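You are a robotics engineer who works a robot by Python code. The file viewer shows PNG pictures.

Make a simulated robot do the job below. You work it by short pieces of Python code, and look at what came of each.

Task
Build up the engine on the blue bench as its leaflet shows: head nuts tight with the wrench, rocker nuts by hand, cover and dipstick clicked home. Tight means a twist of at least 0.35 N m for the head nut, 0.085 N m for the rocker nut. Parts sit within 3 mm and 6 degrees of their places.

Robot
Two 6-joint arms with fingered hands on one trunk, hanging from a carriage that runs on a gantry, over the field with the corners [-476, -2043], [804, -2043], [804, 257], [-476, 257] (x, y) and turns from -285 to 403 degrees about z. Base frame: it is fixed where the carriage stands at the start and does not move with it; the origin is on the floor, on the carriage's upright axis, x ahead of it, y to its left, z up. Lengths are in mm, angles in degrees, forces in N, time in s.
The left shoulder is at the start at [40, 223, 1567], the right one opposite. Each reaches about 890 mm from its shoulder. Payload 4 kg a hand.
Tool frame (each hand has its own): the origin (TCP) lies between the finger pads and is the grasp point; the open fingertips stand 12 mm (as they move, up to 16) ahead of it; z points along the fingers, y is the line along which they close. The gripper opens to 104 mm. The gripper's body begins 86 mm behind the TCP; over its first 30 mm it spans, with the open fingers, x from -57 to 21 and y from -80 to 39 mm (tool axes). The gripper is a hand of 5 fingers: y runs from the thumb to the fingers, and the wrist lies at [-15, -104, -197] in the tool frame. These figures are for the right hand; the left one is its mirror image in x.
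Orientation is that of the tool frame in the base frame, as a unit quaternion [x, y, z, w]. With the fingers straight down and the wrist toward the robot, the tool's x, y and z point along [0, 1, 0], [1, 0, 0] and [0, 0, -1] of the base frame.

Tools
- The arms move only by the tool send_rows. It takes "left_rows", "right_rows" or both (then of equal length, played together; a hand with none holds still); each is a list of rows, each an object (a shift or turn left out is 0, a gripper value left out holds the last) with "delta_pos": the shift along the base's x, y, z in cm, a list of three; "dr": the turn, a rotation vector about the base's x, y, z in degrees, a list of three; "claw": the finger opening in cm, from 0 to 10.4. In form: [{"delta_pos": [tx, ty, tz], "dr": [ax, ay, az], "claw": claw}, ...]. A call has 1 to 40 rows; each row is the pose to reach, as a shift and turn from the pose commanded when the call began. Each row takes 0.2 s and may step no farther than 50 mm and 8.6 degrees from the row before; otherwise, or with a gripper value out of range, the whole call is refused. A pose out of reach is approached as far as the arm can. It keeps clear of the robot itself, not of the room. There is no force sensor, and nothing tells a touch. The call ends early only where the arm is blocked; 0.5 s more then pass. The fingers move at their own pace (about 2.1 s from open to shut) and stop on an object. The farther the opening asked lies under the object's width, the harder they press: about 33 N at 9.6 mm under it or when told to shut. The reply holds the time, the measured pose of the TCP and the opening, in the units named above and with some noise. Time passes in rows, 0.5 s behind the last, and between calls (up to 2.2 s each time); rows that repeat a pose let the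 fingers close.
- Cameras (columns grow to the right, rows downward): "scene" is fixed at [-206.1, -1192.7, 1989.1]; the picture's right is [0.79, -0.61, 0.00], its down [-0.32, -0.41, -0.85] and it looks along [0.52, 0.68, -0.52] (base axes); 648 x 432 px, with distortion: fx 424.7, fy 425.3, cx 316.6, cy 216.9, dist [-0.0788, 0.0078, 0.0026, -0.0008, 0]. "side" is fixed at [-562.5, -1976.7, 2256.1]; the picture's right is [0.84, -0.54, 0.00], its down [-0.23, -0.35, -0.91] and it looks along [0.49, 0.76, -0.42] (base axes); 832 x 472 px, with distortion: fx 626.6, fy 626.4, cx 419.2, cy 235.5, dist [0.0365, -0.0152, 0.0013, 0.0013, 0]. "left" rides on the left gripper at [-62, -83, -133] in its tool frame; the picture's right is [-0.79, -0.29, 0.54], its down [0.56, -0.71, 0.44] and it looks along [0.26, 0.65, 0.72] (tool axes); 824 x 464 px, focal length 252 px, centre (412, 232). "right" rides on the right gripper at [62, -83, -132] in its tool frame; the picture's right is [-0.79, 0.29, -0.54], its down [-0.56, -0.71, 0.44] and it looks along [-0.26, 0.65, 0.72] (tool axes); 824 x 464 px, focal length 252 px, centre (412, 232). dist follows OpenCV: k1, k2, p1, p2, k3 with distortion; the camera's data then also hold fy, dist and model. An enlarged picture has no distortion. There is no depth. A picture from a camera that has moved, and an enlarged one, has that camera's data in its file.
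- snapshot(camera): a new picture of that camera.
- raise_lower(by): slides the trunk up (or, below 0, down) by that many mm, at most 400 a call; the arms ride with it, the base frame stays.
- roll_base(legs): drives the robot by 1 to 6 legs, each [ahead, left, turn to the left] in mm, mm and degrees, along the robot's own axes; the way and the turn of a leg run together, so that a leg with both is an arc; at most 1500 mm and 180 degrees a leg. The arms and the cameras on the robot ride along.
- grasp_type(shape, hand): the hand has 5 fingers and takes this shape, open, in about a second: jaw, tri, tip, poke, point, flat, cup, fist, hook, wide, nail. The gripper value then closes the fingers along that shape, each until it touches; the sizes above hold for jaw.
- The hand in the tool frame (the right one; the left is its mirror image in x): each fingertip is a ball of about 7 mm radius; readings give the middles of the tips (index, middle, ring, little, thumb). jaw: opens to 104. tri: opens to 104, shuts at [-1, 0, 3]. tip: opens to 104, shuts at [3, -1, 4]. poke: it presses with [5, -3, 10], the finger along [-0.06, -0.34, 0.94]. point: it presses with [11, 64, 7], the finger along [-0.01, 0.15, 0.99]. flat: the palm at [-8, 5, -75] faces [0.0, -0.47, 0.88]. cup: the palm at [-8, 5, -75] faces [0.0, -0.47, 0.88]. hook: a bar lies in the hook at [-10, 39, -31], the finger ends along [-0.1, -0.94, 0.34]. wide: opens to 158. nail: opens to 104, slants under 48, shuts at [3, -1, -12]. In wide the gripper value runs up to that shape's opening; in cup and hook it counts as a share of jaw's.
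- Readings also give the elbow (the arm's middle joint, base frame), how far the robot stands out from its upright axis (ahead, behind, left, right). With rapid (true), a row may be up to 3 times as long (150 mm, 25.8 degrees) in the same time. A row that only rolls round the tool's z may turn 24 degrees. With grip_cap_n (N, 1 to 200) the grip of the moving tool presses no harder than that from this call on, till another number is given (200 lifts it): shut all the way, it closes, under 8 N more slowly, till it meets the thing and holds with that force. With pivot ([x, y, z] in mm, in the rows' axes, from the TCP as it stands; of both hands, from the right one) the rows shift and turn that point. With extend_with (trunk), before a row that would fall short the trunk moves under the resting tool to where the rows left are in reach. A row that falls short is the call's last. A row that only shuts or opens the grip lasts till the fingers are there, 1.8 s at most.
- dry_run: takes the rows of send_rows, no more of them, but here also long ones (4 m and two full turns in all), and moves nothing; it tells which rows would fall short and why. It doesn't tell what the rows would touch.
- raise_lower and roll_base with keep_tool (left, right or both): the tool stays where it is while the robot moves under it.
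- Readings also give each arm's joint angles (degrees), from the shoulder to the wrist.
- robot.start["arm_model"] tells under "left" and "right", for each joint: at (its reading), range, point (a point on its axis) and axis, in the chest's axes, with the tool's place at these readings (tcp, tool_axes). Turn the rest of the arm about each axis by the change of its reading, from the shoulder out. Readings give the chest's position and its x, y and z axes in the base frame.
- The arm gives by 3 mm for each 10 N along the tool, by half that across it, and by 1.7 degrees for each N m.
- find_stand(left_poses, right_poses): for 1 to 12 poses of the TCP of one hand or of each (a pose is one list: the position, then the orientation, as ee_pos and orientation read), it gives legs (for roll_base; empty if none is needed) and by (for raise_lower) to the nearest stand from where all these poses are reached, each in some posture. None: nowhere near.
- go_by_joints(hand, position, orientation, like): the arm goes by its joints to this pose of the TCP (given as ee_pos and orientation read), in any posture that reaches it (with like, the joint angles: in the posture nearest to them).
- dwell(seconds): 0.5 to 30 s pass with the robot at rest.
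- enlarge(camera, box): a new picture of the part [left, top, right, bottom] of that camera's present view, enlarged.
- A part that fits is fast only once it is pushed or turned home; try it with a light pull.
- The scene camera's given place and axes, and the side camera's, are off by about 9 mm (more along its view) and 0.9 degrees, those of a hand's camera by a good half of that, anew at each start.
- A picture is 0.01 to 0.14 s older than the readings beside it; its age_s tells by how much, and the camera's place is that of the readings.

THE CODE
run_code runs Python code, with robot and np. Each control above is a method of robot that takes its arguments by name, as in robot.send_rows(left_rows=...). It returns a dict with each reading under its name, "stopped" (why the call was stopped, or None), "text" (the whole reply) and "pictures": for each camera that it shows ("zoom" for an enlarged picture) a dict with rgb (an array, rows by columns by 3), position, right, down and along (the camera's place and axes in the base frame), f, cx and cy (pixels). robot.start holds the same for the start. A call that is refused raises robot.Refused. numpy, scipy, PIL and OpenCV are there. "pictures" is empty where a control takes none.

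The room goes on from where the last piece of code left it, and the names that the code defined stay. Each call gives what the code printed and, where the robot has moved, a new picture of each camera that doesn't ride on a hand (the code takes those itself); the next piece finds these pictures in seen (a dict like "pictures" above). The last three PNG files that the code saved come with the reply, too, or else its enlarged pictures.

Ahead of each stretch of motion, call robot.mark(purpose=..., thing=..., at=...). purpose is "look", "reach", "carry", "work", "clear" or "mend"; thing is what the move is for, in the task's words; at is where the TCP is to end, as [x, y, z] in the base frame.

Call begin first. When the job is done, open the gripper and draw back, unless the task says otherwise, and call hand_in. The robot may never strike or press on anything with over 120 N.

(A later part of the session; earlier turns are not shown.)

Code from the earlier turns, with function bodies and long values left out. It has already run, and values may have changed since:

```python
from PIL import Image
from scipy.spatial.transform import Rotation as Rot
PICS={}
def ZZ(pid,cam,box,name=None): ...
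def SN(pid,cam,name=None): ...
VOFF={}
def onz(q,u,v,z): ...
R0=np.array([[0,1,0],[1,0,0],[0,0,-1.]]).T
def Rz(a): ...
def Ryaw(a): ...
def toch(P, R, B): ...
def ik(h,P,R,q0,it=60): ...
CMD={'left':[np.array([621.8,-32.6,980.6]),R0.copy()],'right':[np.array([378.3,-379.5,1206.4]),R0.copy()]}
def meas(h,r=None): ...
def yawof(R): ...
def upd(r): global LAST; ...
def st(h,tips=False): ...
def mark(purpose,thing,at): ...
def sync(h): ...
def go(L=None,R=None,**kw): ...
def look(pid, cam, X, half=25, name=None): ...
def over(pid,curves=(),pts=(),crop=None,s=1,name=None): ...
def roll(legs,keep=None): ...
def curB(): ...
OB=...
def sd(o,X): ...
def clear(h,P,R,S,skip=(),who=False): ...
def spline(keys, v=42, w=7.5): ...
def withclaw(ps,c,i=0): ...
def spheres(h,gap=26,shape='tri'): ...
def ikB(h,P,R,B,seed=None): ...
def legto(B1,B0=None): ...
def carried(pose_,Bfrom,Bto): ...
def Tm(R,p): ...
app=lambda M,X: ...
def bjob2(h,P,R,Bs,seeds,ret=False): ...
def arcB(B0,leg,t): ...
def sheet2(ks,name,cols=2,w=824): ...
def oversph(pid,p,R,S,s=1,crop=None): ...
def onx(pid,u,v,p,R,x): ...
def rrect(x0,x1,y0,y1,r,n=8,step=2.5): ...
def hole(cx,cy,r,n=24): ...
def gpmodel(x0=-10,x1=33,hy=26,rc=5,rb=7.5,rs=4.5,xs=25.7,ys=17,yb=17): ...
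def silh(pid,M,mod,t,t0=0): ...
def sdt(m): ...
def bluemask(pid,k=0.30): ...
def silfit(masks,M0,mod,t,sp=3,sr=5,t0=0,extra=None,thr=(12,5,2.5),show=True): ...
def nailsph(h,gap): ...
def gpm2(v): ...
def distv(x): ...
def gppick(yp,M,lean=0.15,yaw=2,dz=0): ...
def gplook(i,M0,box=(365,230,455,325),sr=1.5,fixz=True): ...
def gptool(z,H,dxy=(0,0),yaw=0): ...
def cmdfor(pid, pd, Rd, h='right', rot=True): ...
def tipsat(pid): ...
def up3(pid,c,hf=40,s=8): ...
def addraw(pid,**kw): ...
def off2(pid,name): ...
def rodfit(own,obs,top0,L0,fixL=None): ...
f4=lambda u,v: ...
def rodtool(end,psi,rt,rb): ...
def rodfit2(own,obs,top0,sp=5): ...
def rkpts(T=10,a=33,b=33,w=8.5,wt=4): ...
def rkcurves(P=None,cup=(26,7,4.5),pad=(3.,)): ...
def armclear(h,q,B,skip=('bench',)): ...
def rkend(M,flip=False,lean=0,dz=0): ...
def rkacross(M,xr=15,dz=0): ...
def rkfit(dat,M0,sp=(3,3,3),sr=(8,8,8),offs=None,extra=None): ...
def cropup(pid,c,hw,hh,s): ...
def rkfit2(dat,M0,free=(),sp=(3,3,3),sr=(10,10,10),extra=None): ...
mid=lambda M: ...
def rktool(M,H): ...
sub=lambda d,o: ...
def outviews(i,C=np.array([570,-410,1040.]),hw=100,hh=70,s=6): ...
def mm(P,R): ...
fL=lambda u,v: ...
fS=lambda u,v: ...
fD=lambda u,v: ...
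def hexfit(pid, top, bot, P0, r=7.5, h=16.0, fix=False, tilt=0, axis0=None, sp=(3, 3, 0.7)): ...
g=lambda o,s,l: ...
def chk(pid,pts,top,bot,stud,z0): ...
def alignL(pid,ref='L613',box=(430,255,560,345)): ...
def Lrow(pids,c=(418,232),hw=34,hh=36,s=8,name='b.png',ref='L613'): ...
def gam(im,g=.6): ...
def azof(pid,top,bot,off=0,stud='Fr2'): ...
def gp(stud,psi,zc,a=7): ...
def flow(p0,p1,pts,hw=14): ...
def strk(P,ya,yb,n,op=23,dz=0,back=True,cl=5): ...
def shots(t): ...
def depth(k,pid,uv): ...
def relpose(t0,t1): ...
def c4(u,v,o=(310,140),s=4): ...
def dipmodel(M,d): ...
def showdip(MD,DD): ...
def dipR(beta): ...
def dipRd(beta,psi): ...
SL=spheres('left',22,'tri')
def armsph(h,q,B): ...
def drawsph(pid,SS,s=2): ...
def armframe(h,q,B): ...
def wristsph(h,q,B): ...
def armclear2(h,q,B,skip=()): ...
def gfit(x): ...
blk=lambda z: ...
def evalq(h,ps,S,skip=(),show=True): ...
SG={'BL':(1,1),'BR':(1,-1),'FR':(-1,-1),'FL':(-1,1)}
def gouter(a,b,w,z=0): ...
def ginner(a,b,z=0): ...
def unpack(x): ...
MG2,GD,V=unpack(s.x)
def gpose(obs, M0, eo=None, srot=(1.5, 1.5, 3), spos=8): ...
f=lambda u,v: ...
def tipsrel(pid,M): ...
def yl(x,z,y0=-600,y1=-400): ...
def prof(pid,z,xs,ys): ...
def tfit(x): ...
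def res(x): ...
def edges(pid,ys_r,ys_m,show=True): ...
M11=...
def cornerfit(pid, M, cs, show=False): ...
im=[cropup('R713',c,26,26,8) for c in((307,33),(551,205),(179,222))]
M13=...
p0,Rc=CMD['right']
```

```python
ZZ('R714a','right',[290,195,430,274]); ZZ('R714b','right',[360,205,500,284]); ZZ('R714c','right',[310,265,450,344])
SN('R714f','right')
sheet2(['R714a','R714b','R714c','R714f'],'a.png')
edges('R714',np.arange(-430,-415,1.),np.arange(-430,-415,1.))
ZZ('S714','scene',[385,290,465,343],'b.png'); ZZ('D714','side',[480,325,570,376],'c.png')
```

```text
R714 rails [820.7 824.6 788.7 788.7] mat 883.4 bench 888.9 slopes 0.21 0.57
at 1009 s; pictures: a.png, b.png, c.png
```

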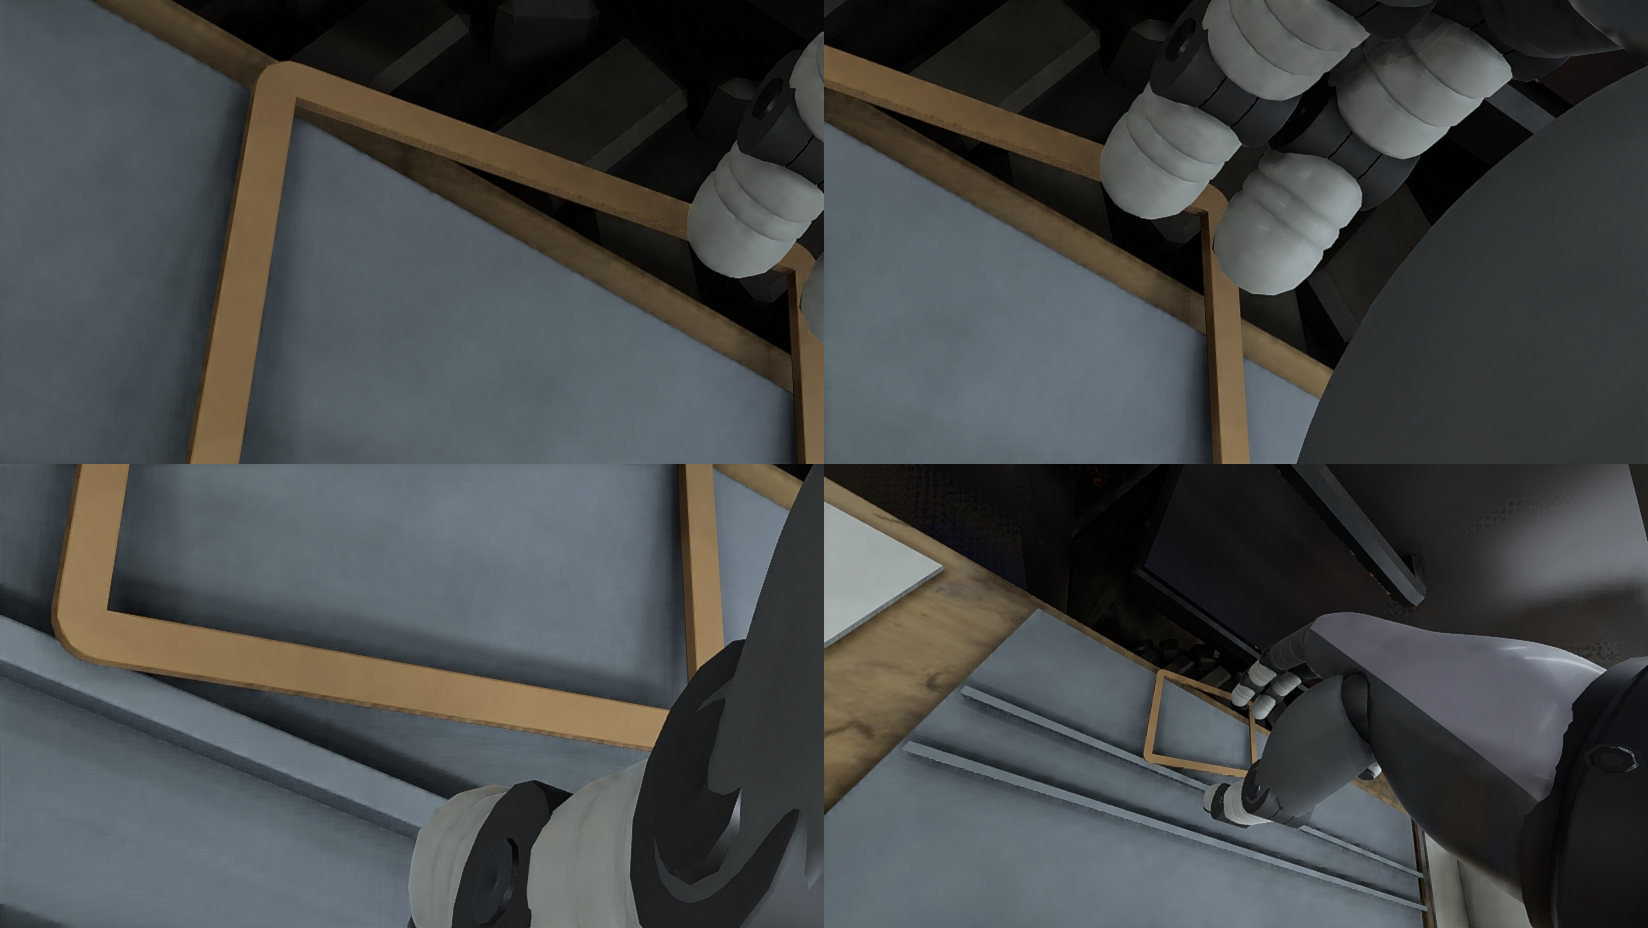

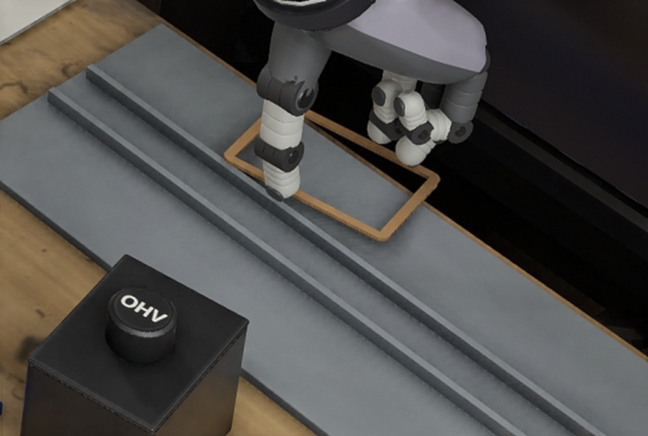

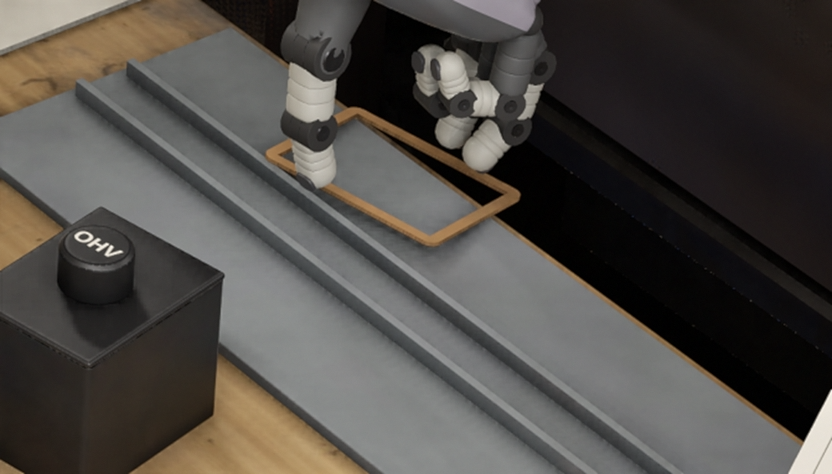

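```python
M0=Tm(Rz(14)@Rot.from_euler('y',6,degrees=True).as_matrix(),np.array([866,-478,831.]))
M14=gpose({'R714a':{'BL':(295.5,96.5)},'R714b':{'BR':(1208-824,211)},'R714c':{'FL':(107,610-464)}},M0,{'R714c':[(400,716-464),(640,746-464)],'R714a':[(500,136),(680,200)]},srot=(10,10,15),spos=20)
print(M14,yawof(M14[:3,:3]@R0)); tipsrel('R714a',M14)
for c,(i,j) in SG.items(): print(c,app(M14,np.array([i*GD[0],j*GD[1],0])))
cs=[(app(M14,gouter(*GD)),(0,255,0)),(app(M14,ginner(*GD[:2])),(0,255,0)),(app(M14,ginner(*GD[:2],-2)),(255,0,255))]
Image.fromarray(np.vstack([np.hstack([np.array(over(p,cs)) for p in pp]) for pp in (('R714a','R714b'),('R714c','R714'))])).save('a.png')
```

```text
d [ -1.1  -17.29   0.64   1.35   2.48  -0.93] res [-0.  -0.6  0.2  1.4 -0.7  2.9  6.5 -1.7 -0.7  0.4]
[[   0.96   -0.23    0.14  864.9 ]
 [   0.23    0.97   -0.   -495.29]
 [  -0.14    0.03    0.99  831.64]
 [   0.      0.      0.      1.  ]] 13.303591714906139
tool [ 852.03 -508.28  856.  ]
[ 889.36 -503.99  847.91] [ 19.3  -13.45  19.64]
[ 886.87 -523.11  848.78] [ 12.42 -31.47  20.14]
[ 847.36 -530.86  913.96] [-36.58 -27.95  78.93]
[ 844.07 -545.95  919.76] [-44.01 -41.72  84.19]
[ 815.21 -504.3   856.6 ] [-53.44   3.26  17.53]
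BL [ 884.08 -450.76  828.84]
BR [ 901.64 -526.6   826.27]
FR [ 845.71 -539.83  834.43]
FL [ 828.16 -463.98  837.01]
at 1009 s; pictures: a.png
```

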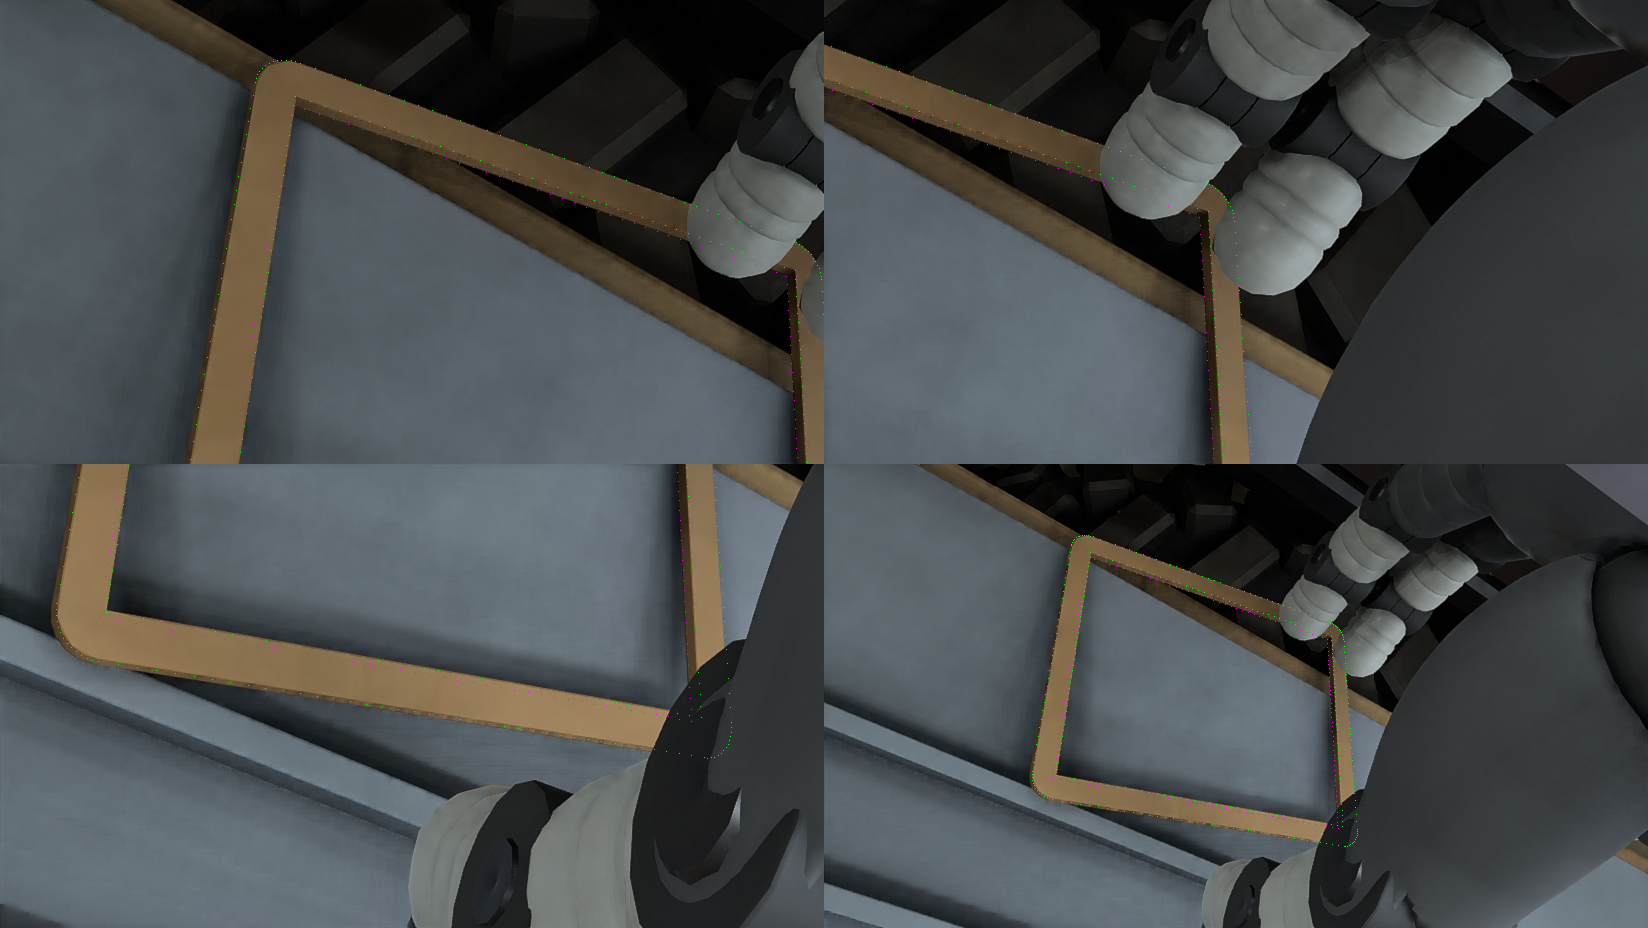

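```python
Rg=M14[:3,:3]; pg=M14[:3,3]
NS=nailsph('right',20); B=curB()
def nailpose(xg,psi,roll=3,dz=-1.8):
    # nails' mid point (tool [3.5,1,-2.7]) under the R bar's centre line
    R=Rot.from_rotvec(np.radians([0,roll,0])).as_matrix()@Ryaw(psi); X=pg+Rg@[xg,-41.5,-2]+[0,0,dz]; return X-R@[3.5,1,-2.7],R,X
for psi in(80,88,95):
    P,R,X=nailpose(-12,psi); m,q_=ikB('right',P,R,B); print(psi,P,X,m,q_,armclear2('right',q_,B) if q_ is not None else None,clear('right',P,R,NS,skip=('bench',),who=True))
for B_ in([326,-168,15,1470],[326,-168,15,1485],[356,-200,15,1515],[380,-190,15,1515]):
    P,R,X=nailpose(-12,88); print(B_,ikB('right',P,R,B_))
P,R,X=nailpose(-12,88); Tg=np.linalg.inv(Tm(Rz(13.3),pg))@Tm(Ryaw(88),P)
for z in(1036,1032,1030,1028):
    Pd=np.array([528.5,-398.2+12,z-3.8])-Ryaw(-15.3)@[3.5,1,-2.7]; Xs=nailsph('right',12); Xw=Pd+Xs[:,:3]@Ryaw(-15.3).T
    print(z,Pd,{k:round((sd(o,Xw)-Xs[:,3]).min(),1) for k,o in OB.items() if (sd(o,Xw)-Xs[:,3]).min()<6})
```

```text
80 [ 865.53 -540.03  825.3 ] [ 862.4  -538.44  828.17] -99 None None (np.float64(4.0), 'matR')
88 [ 865.72 -539.56  825.29] [ 862.4  -538.44  828.17] -99 None None (np.float64(4.1), 'matR')
95 [ 865.83 -539.13  825.29] [ 862.4  -538.44  828.17] -99 None None (np.float64(4.2), 'matR')
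[326, -168, 15, 1470] (-99, None)
[326, -168, 15, 1485] (-99, None)
[356, -200, 15, 1515] (-99, None)
[380, -190, 15, 1515] (-99, None)
1036 [ 526.61 -389.31 1029.5 ] {'rs1': np.float64(4.5), 'rk1': np.float64(4.3), 'rn1': np.float64(2.0)}
1032 [ 526.61 -389.31 1025.5 ] {'rs1': np.float64(2.8), 'rk1': np.float64(0.3), 'rn2': np.float64(4.6), 'rn1': np.float64(-0.0)}
1030 [ 526.61 -389.31 1023.5 ] {'rs1': np.float64(1.5), 'rs2': np.float64(5.3), 'rk1': np.float64(-1.7), 'rn2': np.float64(3.0), 'rn1': np.float64(-0.8)}
1028 [ 526.61 -389.31 1021.5 ] {'rs1': np.float64(0.5), 'rs2': np.float64(3.8), 'rk1': np.float64(-3.7), 'rn2': np.float64(1.4), 'rn1': np.float64(-2.0)}
at 1009 s; pictures: none, as the robot has not moved
```

```python
Pn,Rn,Xn=nailpose(-5,88,roll=3,dz=-2.2); print(Pn,Xn)
rng=np.random.default_rng(7); lo=np.array([300,-330,5,1440.]);hi=np.array([440,-150,30,1516]); Bs=lo+(hi-lo)*rng.random((1500,4)); Bs[:700,3]=1515
Bs=np.r_[Bs,[[326,-168,15.3,z] for z in(1460,1440,1420,1400,1380)]]
sd5=[[15,30,0,45,75,-65,-100],[0,20,0,80,70,-55,-90]]
m,Q=bjob2('right',Pn,Rn,Bs,sd5,True); print(m[-5:])
c=np.linalg.norm(Bs[:,:2]-[326,-168],axis=1)+3*np.abs(Bs[:,2]-15)+np.abs(Bs[:,3]-1515)+40*(Bs[:,3]<1515)
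Lp=meas('left'); B0=curB()
for j in [j for j in np.argsort(c) if m[j]>15][:8]: print(Bs[j].round(0),round(m[j]),Q[j].round(0),armclear2('right',Q[j],Bs[j]),clear('left',*carried(Lp,B0,Bs[j]),SL,who=True))
Pd=np.array([526.6,-396.3,1024.]); Rd=Ryaw(-15.3)
for B_ in([70,-140,10,1515],[45,-160,12,1515],[100,-110,5,1515],[80,-80,5,1515],[20,-120,10,1515]): print(B_,[ikB('right',Pd+[0,0,dz],Rd,B_) for dz in(0,45)])
```

```text
[ 872.46 -537.96  823.91] [ 869.14 -536.84  826.79]
[-99.   -99.   -99.    19.35  23.34]
[ 413. -212.   16. 1515.] 16 [  20.   28.    0.   31.   69.  -72. -116.] (17.0, 'truck') (np.float64(120.3), 'leaflet')
[ 417. -211.   16. 1515.] 20 [  18.   28.    0.   35.   69.  -73. -114.] (19.0, 'truck') (np.float64(119.0), 'leaflet')
[ 419. -214.   16. 1515.] 22 [  17.   28.    0.   37.   69.  -73. -113.] (20.0, 'truck') (np.float64(112.2), 'leaflet')
[ 413. -232.   14. 1515.] 22 [  19.   25.    0.   37.   66.  -73. -111.] (22.0, 'truck') (np.float64(96.1), 'leaflet')
[ 395. -232.   20. 1515.] 20 [  16.   30.    0.   35.   73.  -71. -112.] (21.0, 'truck') (np.float64(156.8), 'leaflet')
[ 405. -243.   14. 1515.] 19 [  22.   23.    0.   34.   64.  -72. -112.] (21.0, 'truck') (np.float64(94.3), 'leaflet')
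[ 401. -250.   14. 1515.] 19 [  22.   23.    0.   34.   64.  -72. -111.] (22.0, 'truck') (np.float64(98.0), 'leaflet')
[ 414. -212.   20. 1515.] 25 [  11.   32.    0.   40.   76.  -71. -112.] (22.0, 'truck') (np.float64(153.6), 'leaflet')
[70, -140, 10, 1515] [(np.float64(17.1), array([-12.,   4.,   0., 113., -13., -68.,  29.])), (np.float64(17.7), array([-10.,   5.,   0., 121., -12., -77.,  27.]))]
[45, -160, 12, 1515] [(np.float64(16.0), array([ -9.,   3.,   0., 110., -15., -69.,  30.])), (np.float64(16.5), array([ -7.,   3.,   0., 117., -14., -77.,  28.]))]
[100, -110, 5, 1515] [(np.float64(16.9), array([-13.,   4.,   0., 115., -10., -67.,  23.])), (np.float64(17.6), array([-12.,   5.,   0., 122.,  -9., -76.,  22.]))]
[80, -80, 5, 1515] [(np.float64(23.9), array([-11.,  11.,   0., 112.,  -5., -67.,  26.])), (np.float64(20.8), array([-10.,  13.,   0., 119.,  -3., -75.,  26.]))]
[20, -120, 10, 1515] [(np.float64(22.2), array([ -5.,   9.,   0., 106.,  -8., -68.,  30.])), (np.float64(23.5), array([ -3.,  11.,   0., 113.,  -7., -76.,  29.]))]
at 1009 s; pictures: none, as the robot has not moved
```

```python
Pn,Rn,Xn=nailpose(-5,85,roll=1.5,dz=-2.2); B0=curB(); B2=[400,-235,19,B0[3]]
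m,Q=bjob2('right',Pn,Rn,np.array([B2]),sd5,True); print(m,Q.round(0),armclear2('right',Q[0],B2))
hov=(Pn+[-6,0,42],Rn); pre=carried(hov,B2,B0); print(pre[0],yawof(pre[1]))
p0,Rc=CMD['right']
ps=spline([(p0,Rc),((p0+pre[0])/2+[0,0,14],Ryaw(37)),pre],v=25,w=8)
o=evalq('right',ps,np.r_[nailsph('right',60),spheres('right',104,'tip')])
leg=legto(B2); qq=ik('right',*toch(*pre,B0),np.array([0,30,0,60,70,-60,-90.]))[0]
for t in np.linspace(0,1,5):
    B=arcB(B0,leg,t); print(clear('right',*carried(pre,B0,B),NS,who=True),armclear2('right',qq,B),clear('left',*carried(Lp,B0,B),SL,who=True))
```

```text
[28.65] [[  11.   29.    0.   45.   73.  -68. -106.]] (36.0, 'truck')
[ 772.24 -501.51  866.  ] 81.30255026651653
[ 846. -507.  860.] 0 m 28 step 10 20.5 rail1 (51.0, 'rk2') [ -3.  20.   0.  71.  11. -38.  14.]
[ 839. -507.  865.] 7 m 28 step 11 25.3 matR (57.0, 'rk2') [ -5.  22.   0.  74.  20. -38.   4.]
[ 832. -506.  869.] 15 m 27 step 11 27.7 matR (68.0, 'rk2') [ -7.  25.   0.  77.  29. -37.  -7.]
[ 826. -506.  872.] 22 m 28 step 11 31.5 matR (81.0, 'rk2') [ -8.  27.   0.  79.  39. -38. -19.]
[ 819. -505.  874.] 29 m 28 step 12 34.5 matR (95.0, 'rk2') [ -9.  29.   0.  79.  49. -39. -30.]
[ 812. -505.  874.] 37 m 27 step 12 36.4 matR (109.0, 'rk2') [ -9.  31.   0.  79.  58. -40. -42.]
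[ 806. -504.  874.] 44 m 26 step 10 33.4 rail2 (122.0, 'rk2') [ -9.  33.   0.  78.  65. -44. -53.]
[ 799. -504.  874.] 52 m 25 step 9 28.4 rail2 (130.0, 'cover') [ -7.  34.   0.  76.  70. -49. -62.]
[ 792. -503.  873.] 59 m 25 step 9 26.8 rail2 (131.0, 'cover') [ -6.  34.   0.  74.  74. -54. -71.]
[ 786. -503.  872.] 66 m 25 step 8 26.3 rail1 (132.0, 'cover') [ -4.  34.   0.  71.  75. -59. -79.]
[ 779. -502.  869.] 74 m 25 step 8 23.1 rail1 (133.0, 'cover') [ -2.  34.   0.  69.  76. -64. -86.]
[ 772. -502.  866.] 81 m 26 step 7 24.4 rail1 (132.0, 'cover') [  1.  33.   0.  65.  75. -70. -94.]
min margin 25.0 max step 12 min clear 20.5 arm 51
(np.float64(42.7), 'rail1') (132.0, 'cover') (np.float64(200.6), 'leaflet')
(np.float64(36.6), 'rail1') (135.0, 'handle') (np.float64(185.3), 'leaflet')
(np.float64(37.0), 'rail2') (115.0, 'truck') (np.float64(170.1), 'leaflet')
(np.float64(37.8), 'handle') (90.0, 'truck') (np.float64(154.9), 'leaflet')
(np.float64(14.1), 'handle') (66.0, 'truck') (np.float64(139.8), 'leaflet')
at 1009 s; pictures: none, as the robot has not moved
```

```python
a=np.array([955,-430,950.]);b=np.array([950,-560,955.])
ZZ('R714h','right',[430,0,670,135])
ims=[gam(np.array(over(p,[np.linspace(a,b,200)],[a,b]))) for p in('R714h','R714f')]
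Image.fromarray(np.vstack(ims)).save('a.png')
for dz in(42,28,14,0): print(dz,{k:round((sd(OB[k],(Pn+[0,0,dz])+NS[:,:3]@Rn.T)-NS[:,3]).min(),1) for k in('handle','truck')})
```

```text
42 {'handle': np.float64(8.1), 'truck': np.float64(52.9)}
28 {'handle': np.float64(6.0), 'truck': np.float64(51.6)}
14 {'handle': np.float64(7.3), 'truck': np.float64(51.5)}
0 {'handle': np.float64(13.7), 'truck': np.float64(51.5)}
at 1009 s; pictures: a.png
```

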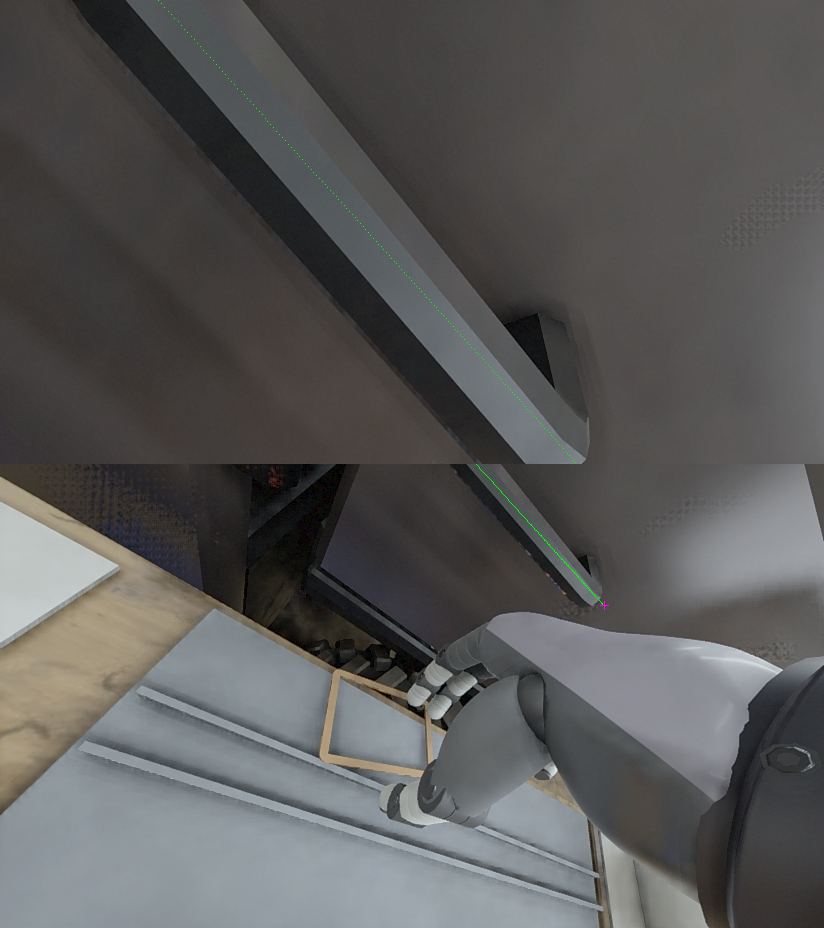

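```python
Pn,Rn,Xn=nailpose(-5,85,roll=-1,dz=-2.2)
hov=(Pn+[-14,0,36],Rn); pre=carried(hov,B2,B0)
mark('mend','cover gasket',Pn)
upd(robot.grasp_type(shape='nail',hand='right'))
p0,Rc=CMD['right']
ps=spline([(p0,Rc),((p0+pre[0])/2+[0,0,16],Ryaw(37)),pre],v=25,w=8)
go(R=withclaw(ps,20,1),cap=200); st('right',True)
roll([legto(B2)]); sync('right'); sync('left')
look('R715','right',[862,-520,832],half=42,name='a.png')
ZZ('S715','scene',[395,290,475,343],'b.png'); ZZ('D715','side',[490,320,580,371],'c.png')
```

```text
right t 1013.1 pos [ 763.2 -499.6  859.1] yaw 81.3 err [-1.18  1.4  -1.05] [ 0.08 -0.27 -0.02] gap 19.2 q [-3, 33, 0, 68, 77, -66, -95]
right t 1013.1 pos [ 763.2 -499.6  859.1] yaw 81.3 err [-1.18  1.4  -1.05] [ 0.08 -0.27 -0.02] gap 19.2 q [-3, 33, 0, 68, 77, -66, -95]
   tips [[7.0, 16.1, -12.3], [-10.1, -3.9, -47.1], [-26.1, -6.7, -54.8], [-42.3, -8.4, -62.6], [1.3, -18.2, -12.9]]
left t 1014.5 pos [ 669.6  169.1 1079.8] yaw -41.0 err [-1.41 -1.56 -1.1 ] [-0.07 -0.06 -0.02] gap 22.3 q [-15, 50, 0, 98, 130, -56, -91]
right t 1014.5 pos [ 857.8 -536.1  859.2] yaw 85.0 err [-1.02 -0.12 -2.25] [ 0.18 -0.15 -0.09] gap 19.3 q [-3, 33, 0, 68, 76, -66, -95]
chest [ 399.9 -233.2 1516.4] 19.04
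at 1014 s; pictures: scene, side, a.png, b.png, c.png
```

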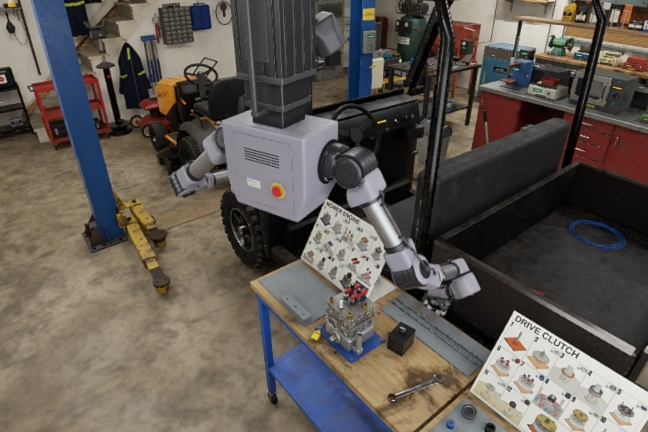

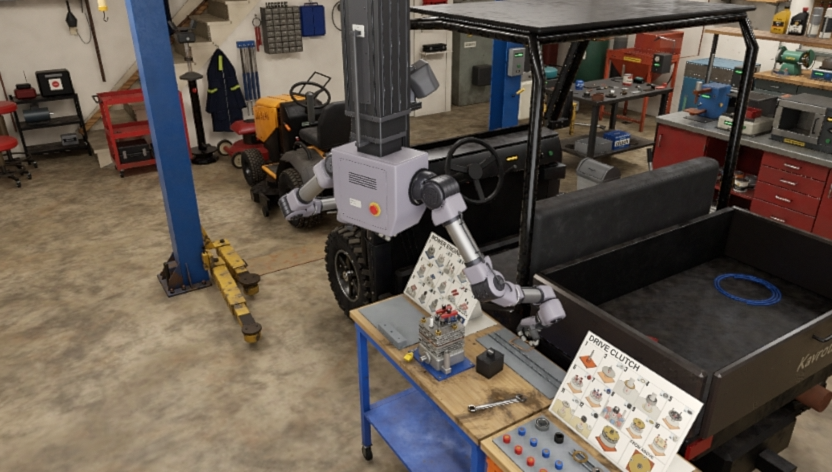

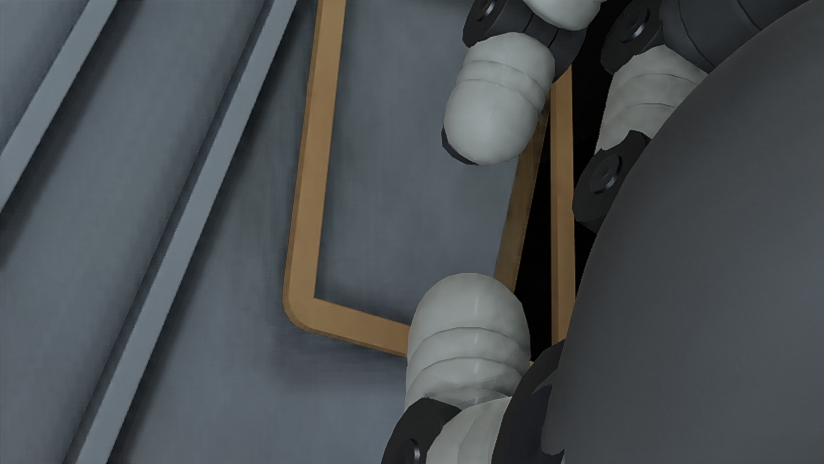

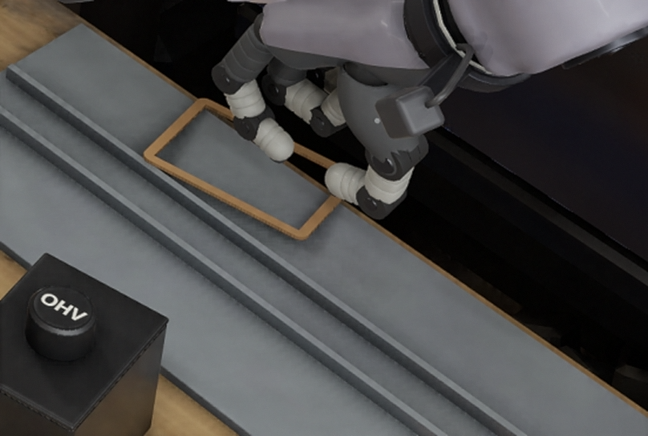

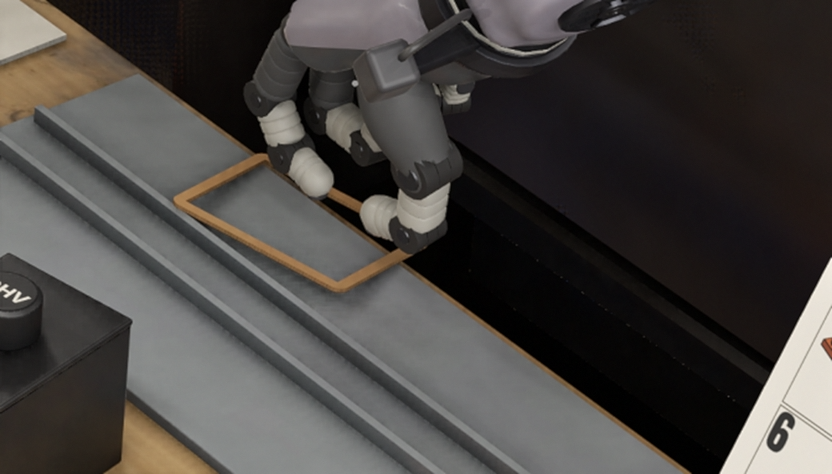

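```python
edges('R715',np.arange(-545,-530,1.),np.arange(-520,-505,1.))
ZZ('R715b','right',[330,215,470,294],'a.png')
cornerfit('R715',M14,['FR'])
B=curB()
for psi,rl in((92,-2),(97,-3),(103,-5)):
    P,R,X=nailpose(-5,psi,roll=rl,dz=-2.5); m,Q=bjob2('right',P,R,np.array([B]),sd5,True); print(psi,P,m,Q.round(0),armclear2('right',Q[0],B),[clear('right',P+[0,0,dz],R,NS,skip=('bench','matR','rail1','rail2'),who=True) for dz in(0,25)])
```

```text
R715 rails [821.6 825.4 793.4 797.2] mat 898.7 bench 876.0 slopes 0.24 0.6
{'FR': [283, 263]}
92 [ 872.77 -537.72  823.91] [28.55] [[  12.   29.    0.   44.   72.  -70. -114.]] (35.0, 'truck') [(np.float64(14.3), 'handle'), (np.float64(8.4), 'handle')]
97 [ 872.88 -537.41  823.98] [26.53] [[  13.   28.    0.   42.   71.  -72. -119.]] (29.0, 'truck') [(np.float64(13.8), 'handle'), (np.float64(8.5), 'handle')]
103 [ 873.   -537.03  824.11] [26.5] [[  14.   28.    0.   41.   69.  -73. -124.]] (26.0, 'truck') [(np.float64(14.8), 'handle'), (np.float64(11.0), 'handle')]
at 1014 s; pictures: a.png, b.png
```

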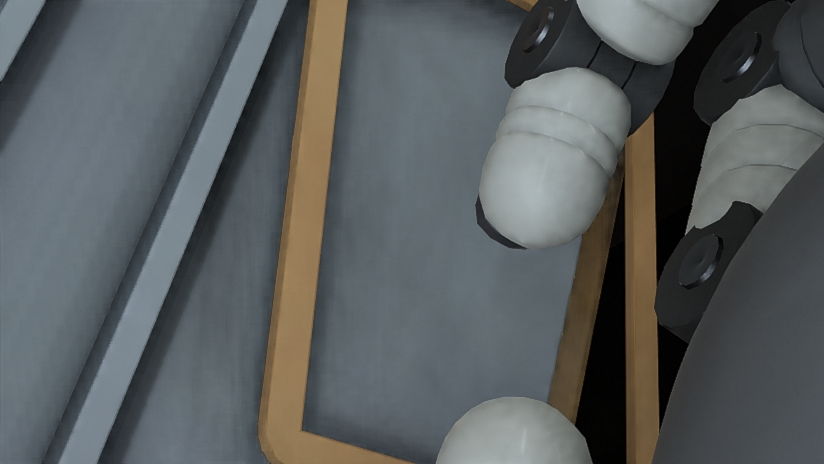

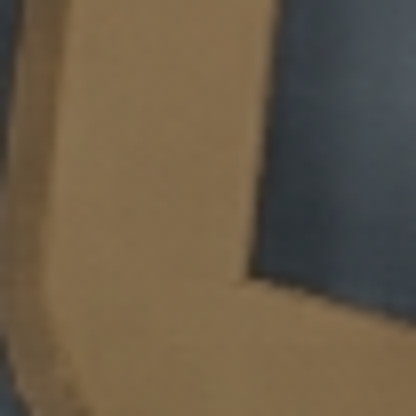

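```python
VOFF[PICS['R715']['vk']]=np.r_[-.6,0,0,0,0,0]
X=onz('R715',283+246/8,263+276/8,834.5); FRp=app(M14,np.array([-GD[0],-GD[1],0])); print(X,FRp)
pg=M14[:3,3]+np.r_[(X-FRp)[:2],0]; M15=Tm(Rg,pg)
Pn,Rn,Xn=nailpose(-5.5,97,roll=-3,dz=-2.5); Pn[2]=824.2; print(Pn,Xn)
pc,Rc=cmdfor('R715',Pn,Rn); p0,R0_=CMD['right']
ps=spline([(p0,R0_),(pc+[-5,0,17],Rc),(pc+[0,0,8],Rc)],v=11,w=6)+[(pc+[0,0,z],Rc,None) for z in(3.5,1.2)]
evalq('right',ps,NS)
go(R=withclaw(ps,15,0)); st('right',True)
ZZ('R716','right',[345,245,485,324],'a.png'); look('R716w','right',[862,-510,832],half=48,name='b.png')
ZZ('D716','side',[490,325,570,371],'c.png')
```

```text
[ 846.2  -540.81  834.5 ] [ 845.71 -539.83  834.43]
[ 872.88 -538.5   824.2 ] [ 869.15 -537.93  826.56]
[ 864. -538.  850.] 91 m 27 step 9 18.3 handle (64.0, 'truck') [   2.   32.    0.   61.   75.  -70. -104.]
[ 869. -538.  841.] 97 m 28 step 9 12.2 handle (44.0, 'truck') [   7.   30.    0.   53.   72.  -72. -112.]
[ 874. -538.  831.] 97 m 29 step 7 9.2 handle (31.0, 'truck') [  12.   29.    0.   46.   71.  -72. -117.]
[ 874. -538.  827.] 97 m 28 step 3 5.0 matR (28.0, 'truck') [  13.   29.    0.   43.   71.  -72. -119.]
[ 874. -538.  825.] 97 m 26 step 2 2.7 matR (27.0, 'truck') [  14.   29.    0.   41.   71.  -72. -119.]
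min margin 26.0 max step 9 min clear 2.7 arm 27
right t 1016.0 pos [ 874.5 -538.2  823.3] yaw 96.8 err [ 0.03  0.17 -1.38] [-0.   -0.14 -0.28] gap 15.0 q [13, 28, 0, 42, 71, -71, -119]
right t 1016.0 pos [ 874.5 -538.2  823.3] yaw 96.8 err [ 0.03  0.17 -1.38] [-0.   -0.14 -0.28] gap 15.0 q [13, 28, 0, 42, 71, -71, -119]
   tips [[7.1, 14.1, -11.7], [-10.1, -3.9, -47.1], [-26.1, -6.7, -54.8], [-42.5, -8.4, -61.3], [-0.3, -16.1, -12.7]]
at 1016 s; pictures: scene, side, a.png, b.png, c.png
```

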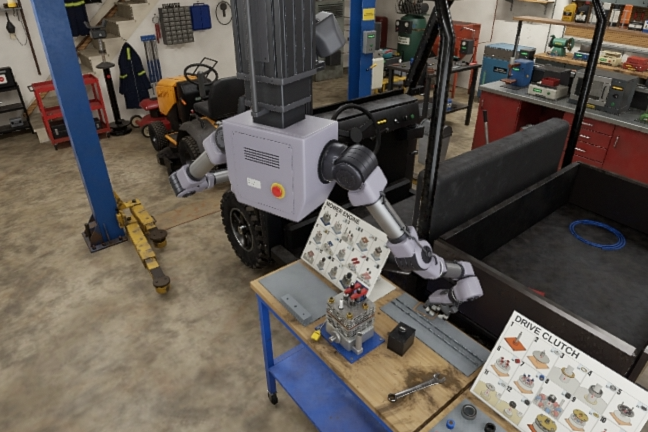

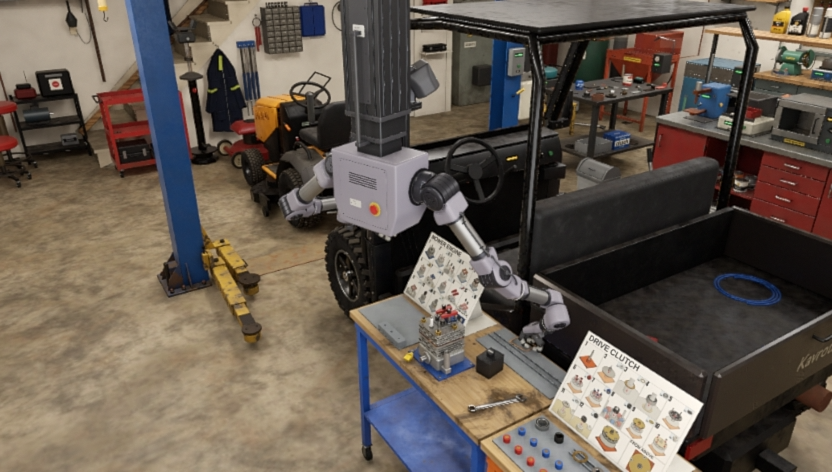

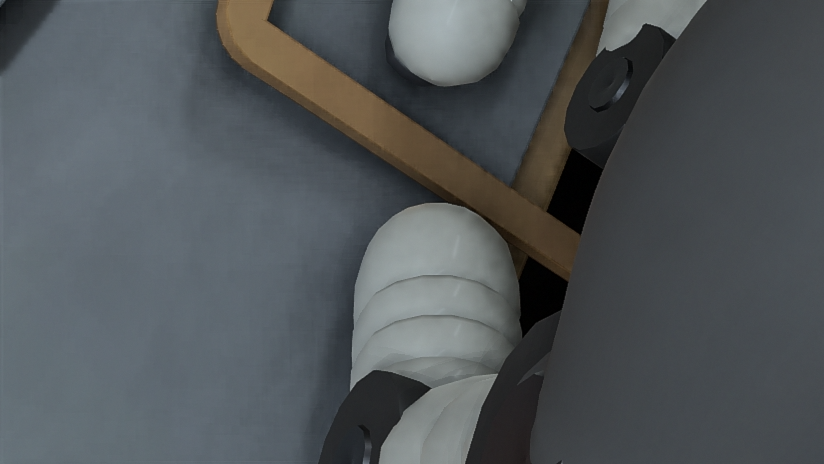

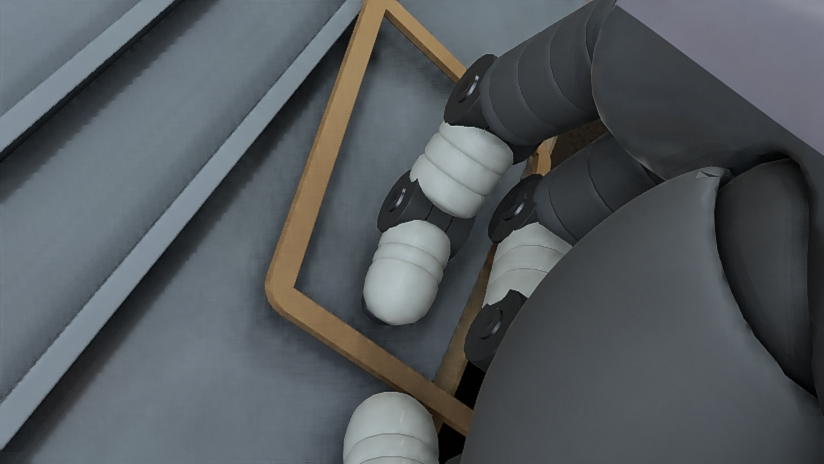

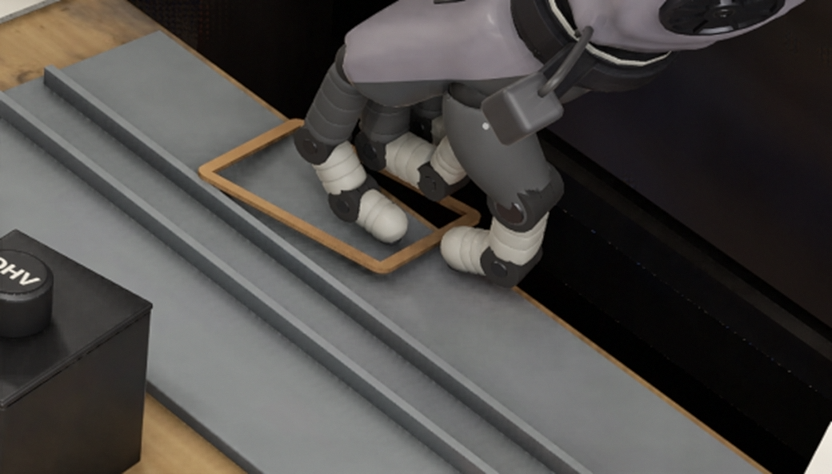

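```python
edges('R716w',np.arange(-540,-520,1.),np.arange(-531,-524,.5))
edges('R716',np.arange(-540,-520,1.),np.arange(-531,-520,.5))
M16=gpose({'R716':{'FR':(266.5,20)},'R716w':{'FL':(385.5,10),'FR':(293,287)}},M15,{'R716':[(400,168),(560,274)]} if False else None,srot=(.7,.7,2),spos=4)
tipsrel('R716',M16)
cs=[(app(M16,gouter(*GD)),(0,255,0)),(app(M16,ginner(*GD[:2])),(0,255,0)),(app(M16,gouter(*GD,-2)),(255,0,255))]
Image.fromarray(np.vstack([np.array(over(p,cs,s=1.5)) for p in('R716','R716w')])).save('a.png')
```

```text
R716w rails [821.2 824.9 793.2 796.9] mat 883.6 bench 889.2 slopes 0.06 0.54
R716 rails [816.8 816.8 788.7 788.7] mat 883.6 bench 889.1 slopes 0.06 0.54
d [ 0.56 -0.19 -2.23 -0.12 -0.06  0.01] res [-0.2 -0.1  0.  -0.   0.4  0.2]
tool [ 873.66 -539.57  823.34]
[ 864.31 -526.39  834.52] [ -9.1  -28.61   4.77]
[ 881.58 -542.11  870.95] [ -1.14 -46.69  43.27]
[ 897.36 -542.95  879.52] [ 12.66 -50.81  54.02]
[ 913.47 -542.67  886.91] [ 27.22 -53.94  63.64]
[ 875.18 -555.48  836.19] [ -5.49 -59.35   7.93]
at 1016 s; pictures: a.png
```

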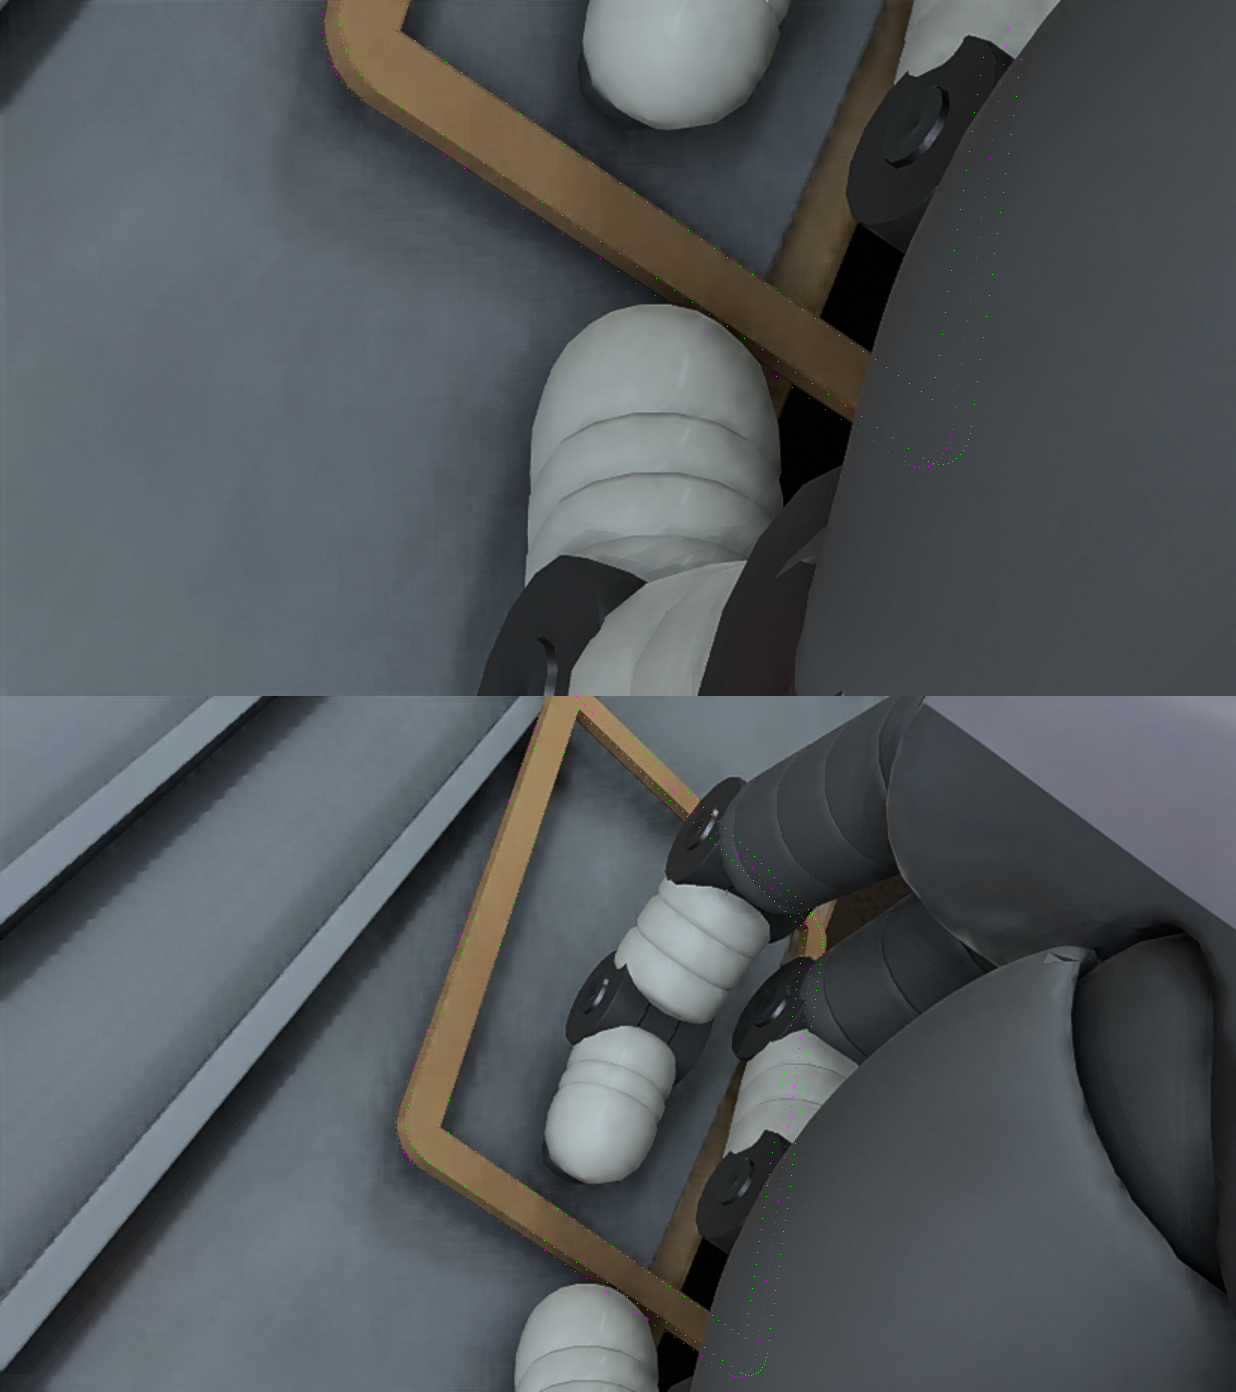

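```python
p0,Rc=CMD['right']; p1=p0+[-1.2,1.0,-1.5]
go(R=[(p1,Rc,None),(p1,Rc,0),(p1,Rc,None),(p1,Rc,None)],cap=6); st('right',True)
ZZ('R717','right',[345,235,485,314],'a.png'); look('R717w','right',[862,-505,832],half=50,name='b.png')
ZZ('D717','side',[490,325,570,371],'c.png')
```

```text
right t 1018.0 pos [ 872.2 -536.2  822.4] yaw 96.8 err [-1.07  1.17 -0.78] [-0.   -0.14 -0.28] gap 0.3 q [12, 28, 0, 43, 71, -71, -118]
right t 1018.0 pos [ 872.2 -536.2  822.4] yaw 96.8 err [-1.07  1.17 -0.78] [-0.   -0.14 -0.28] gap 0.3 q [12, 28, 0, 43, 71, -71, -118]
   tips [[6.2, 3.2, -11.7], [-9.7, -3.0, -55.1], [-27.2, -5.8, -63.4], [-41.7, -9.0, -67.7], [0.2, -10.0, -12.3]]
at 1018 s; pictures: scene, side, a.png, b.png, c.png
```

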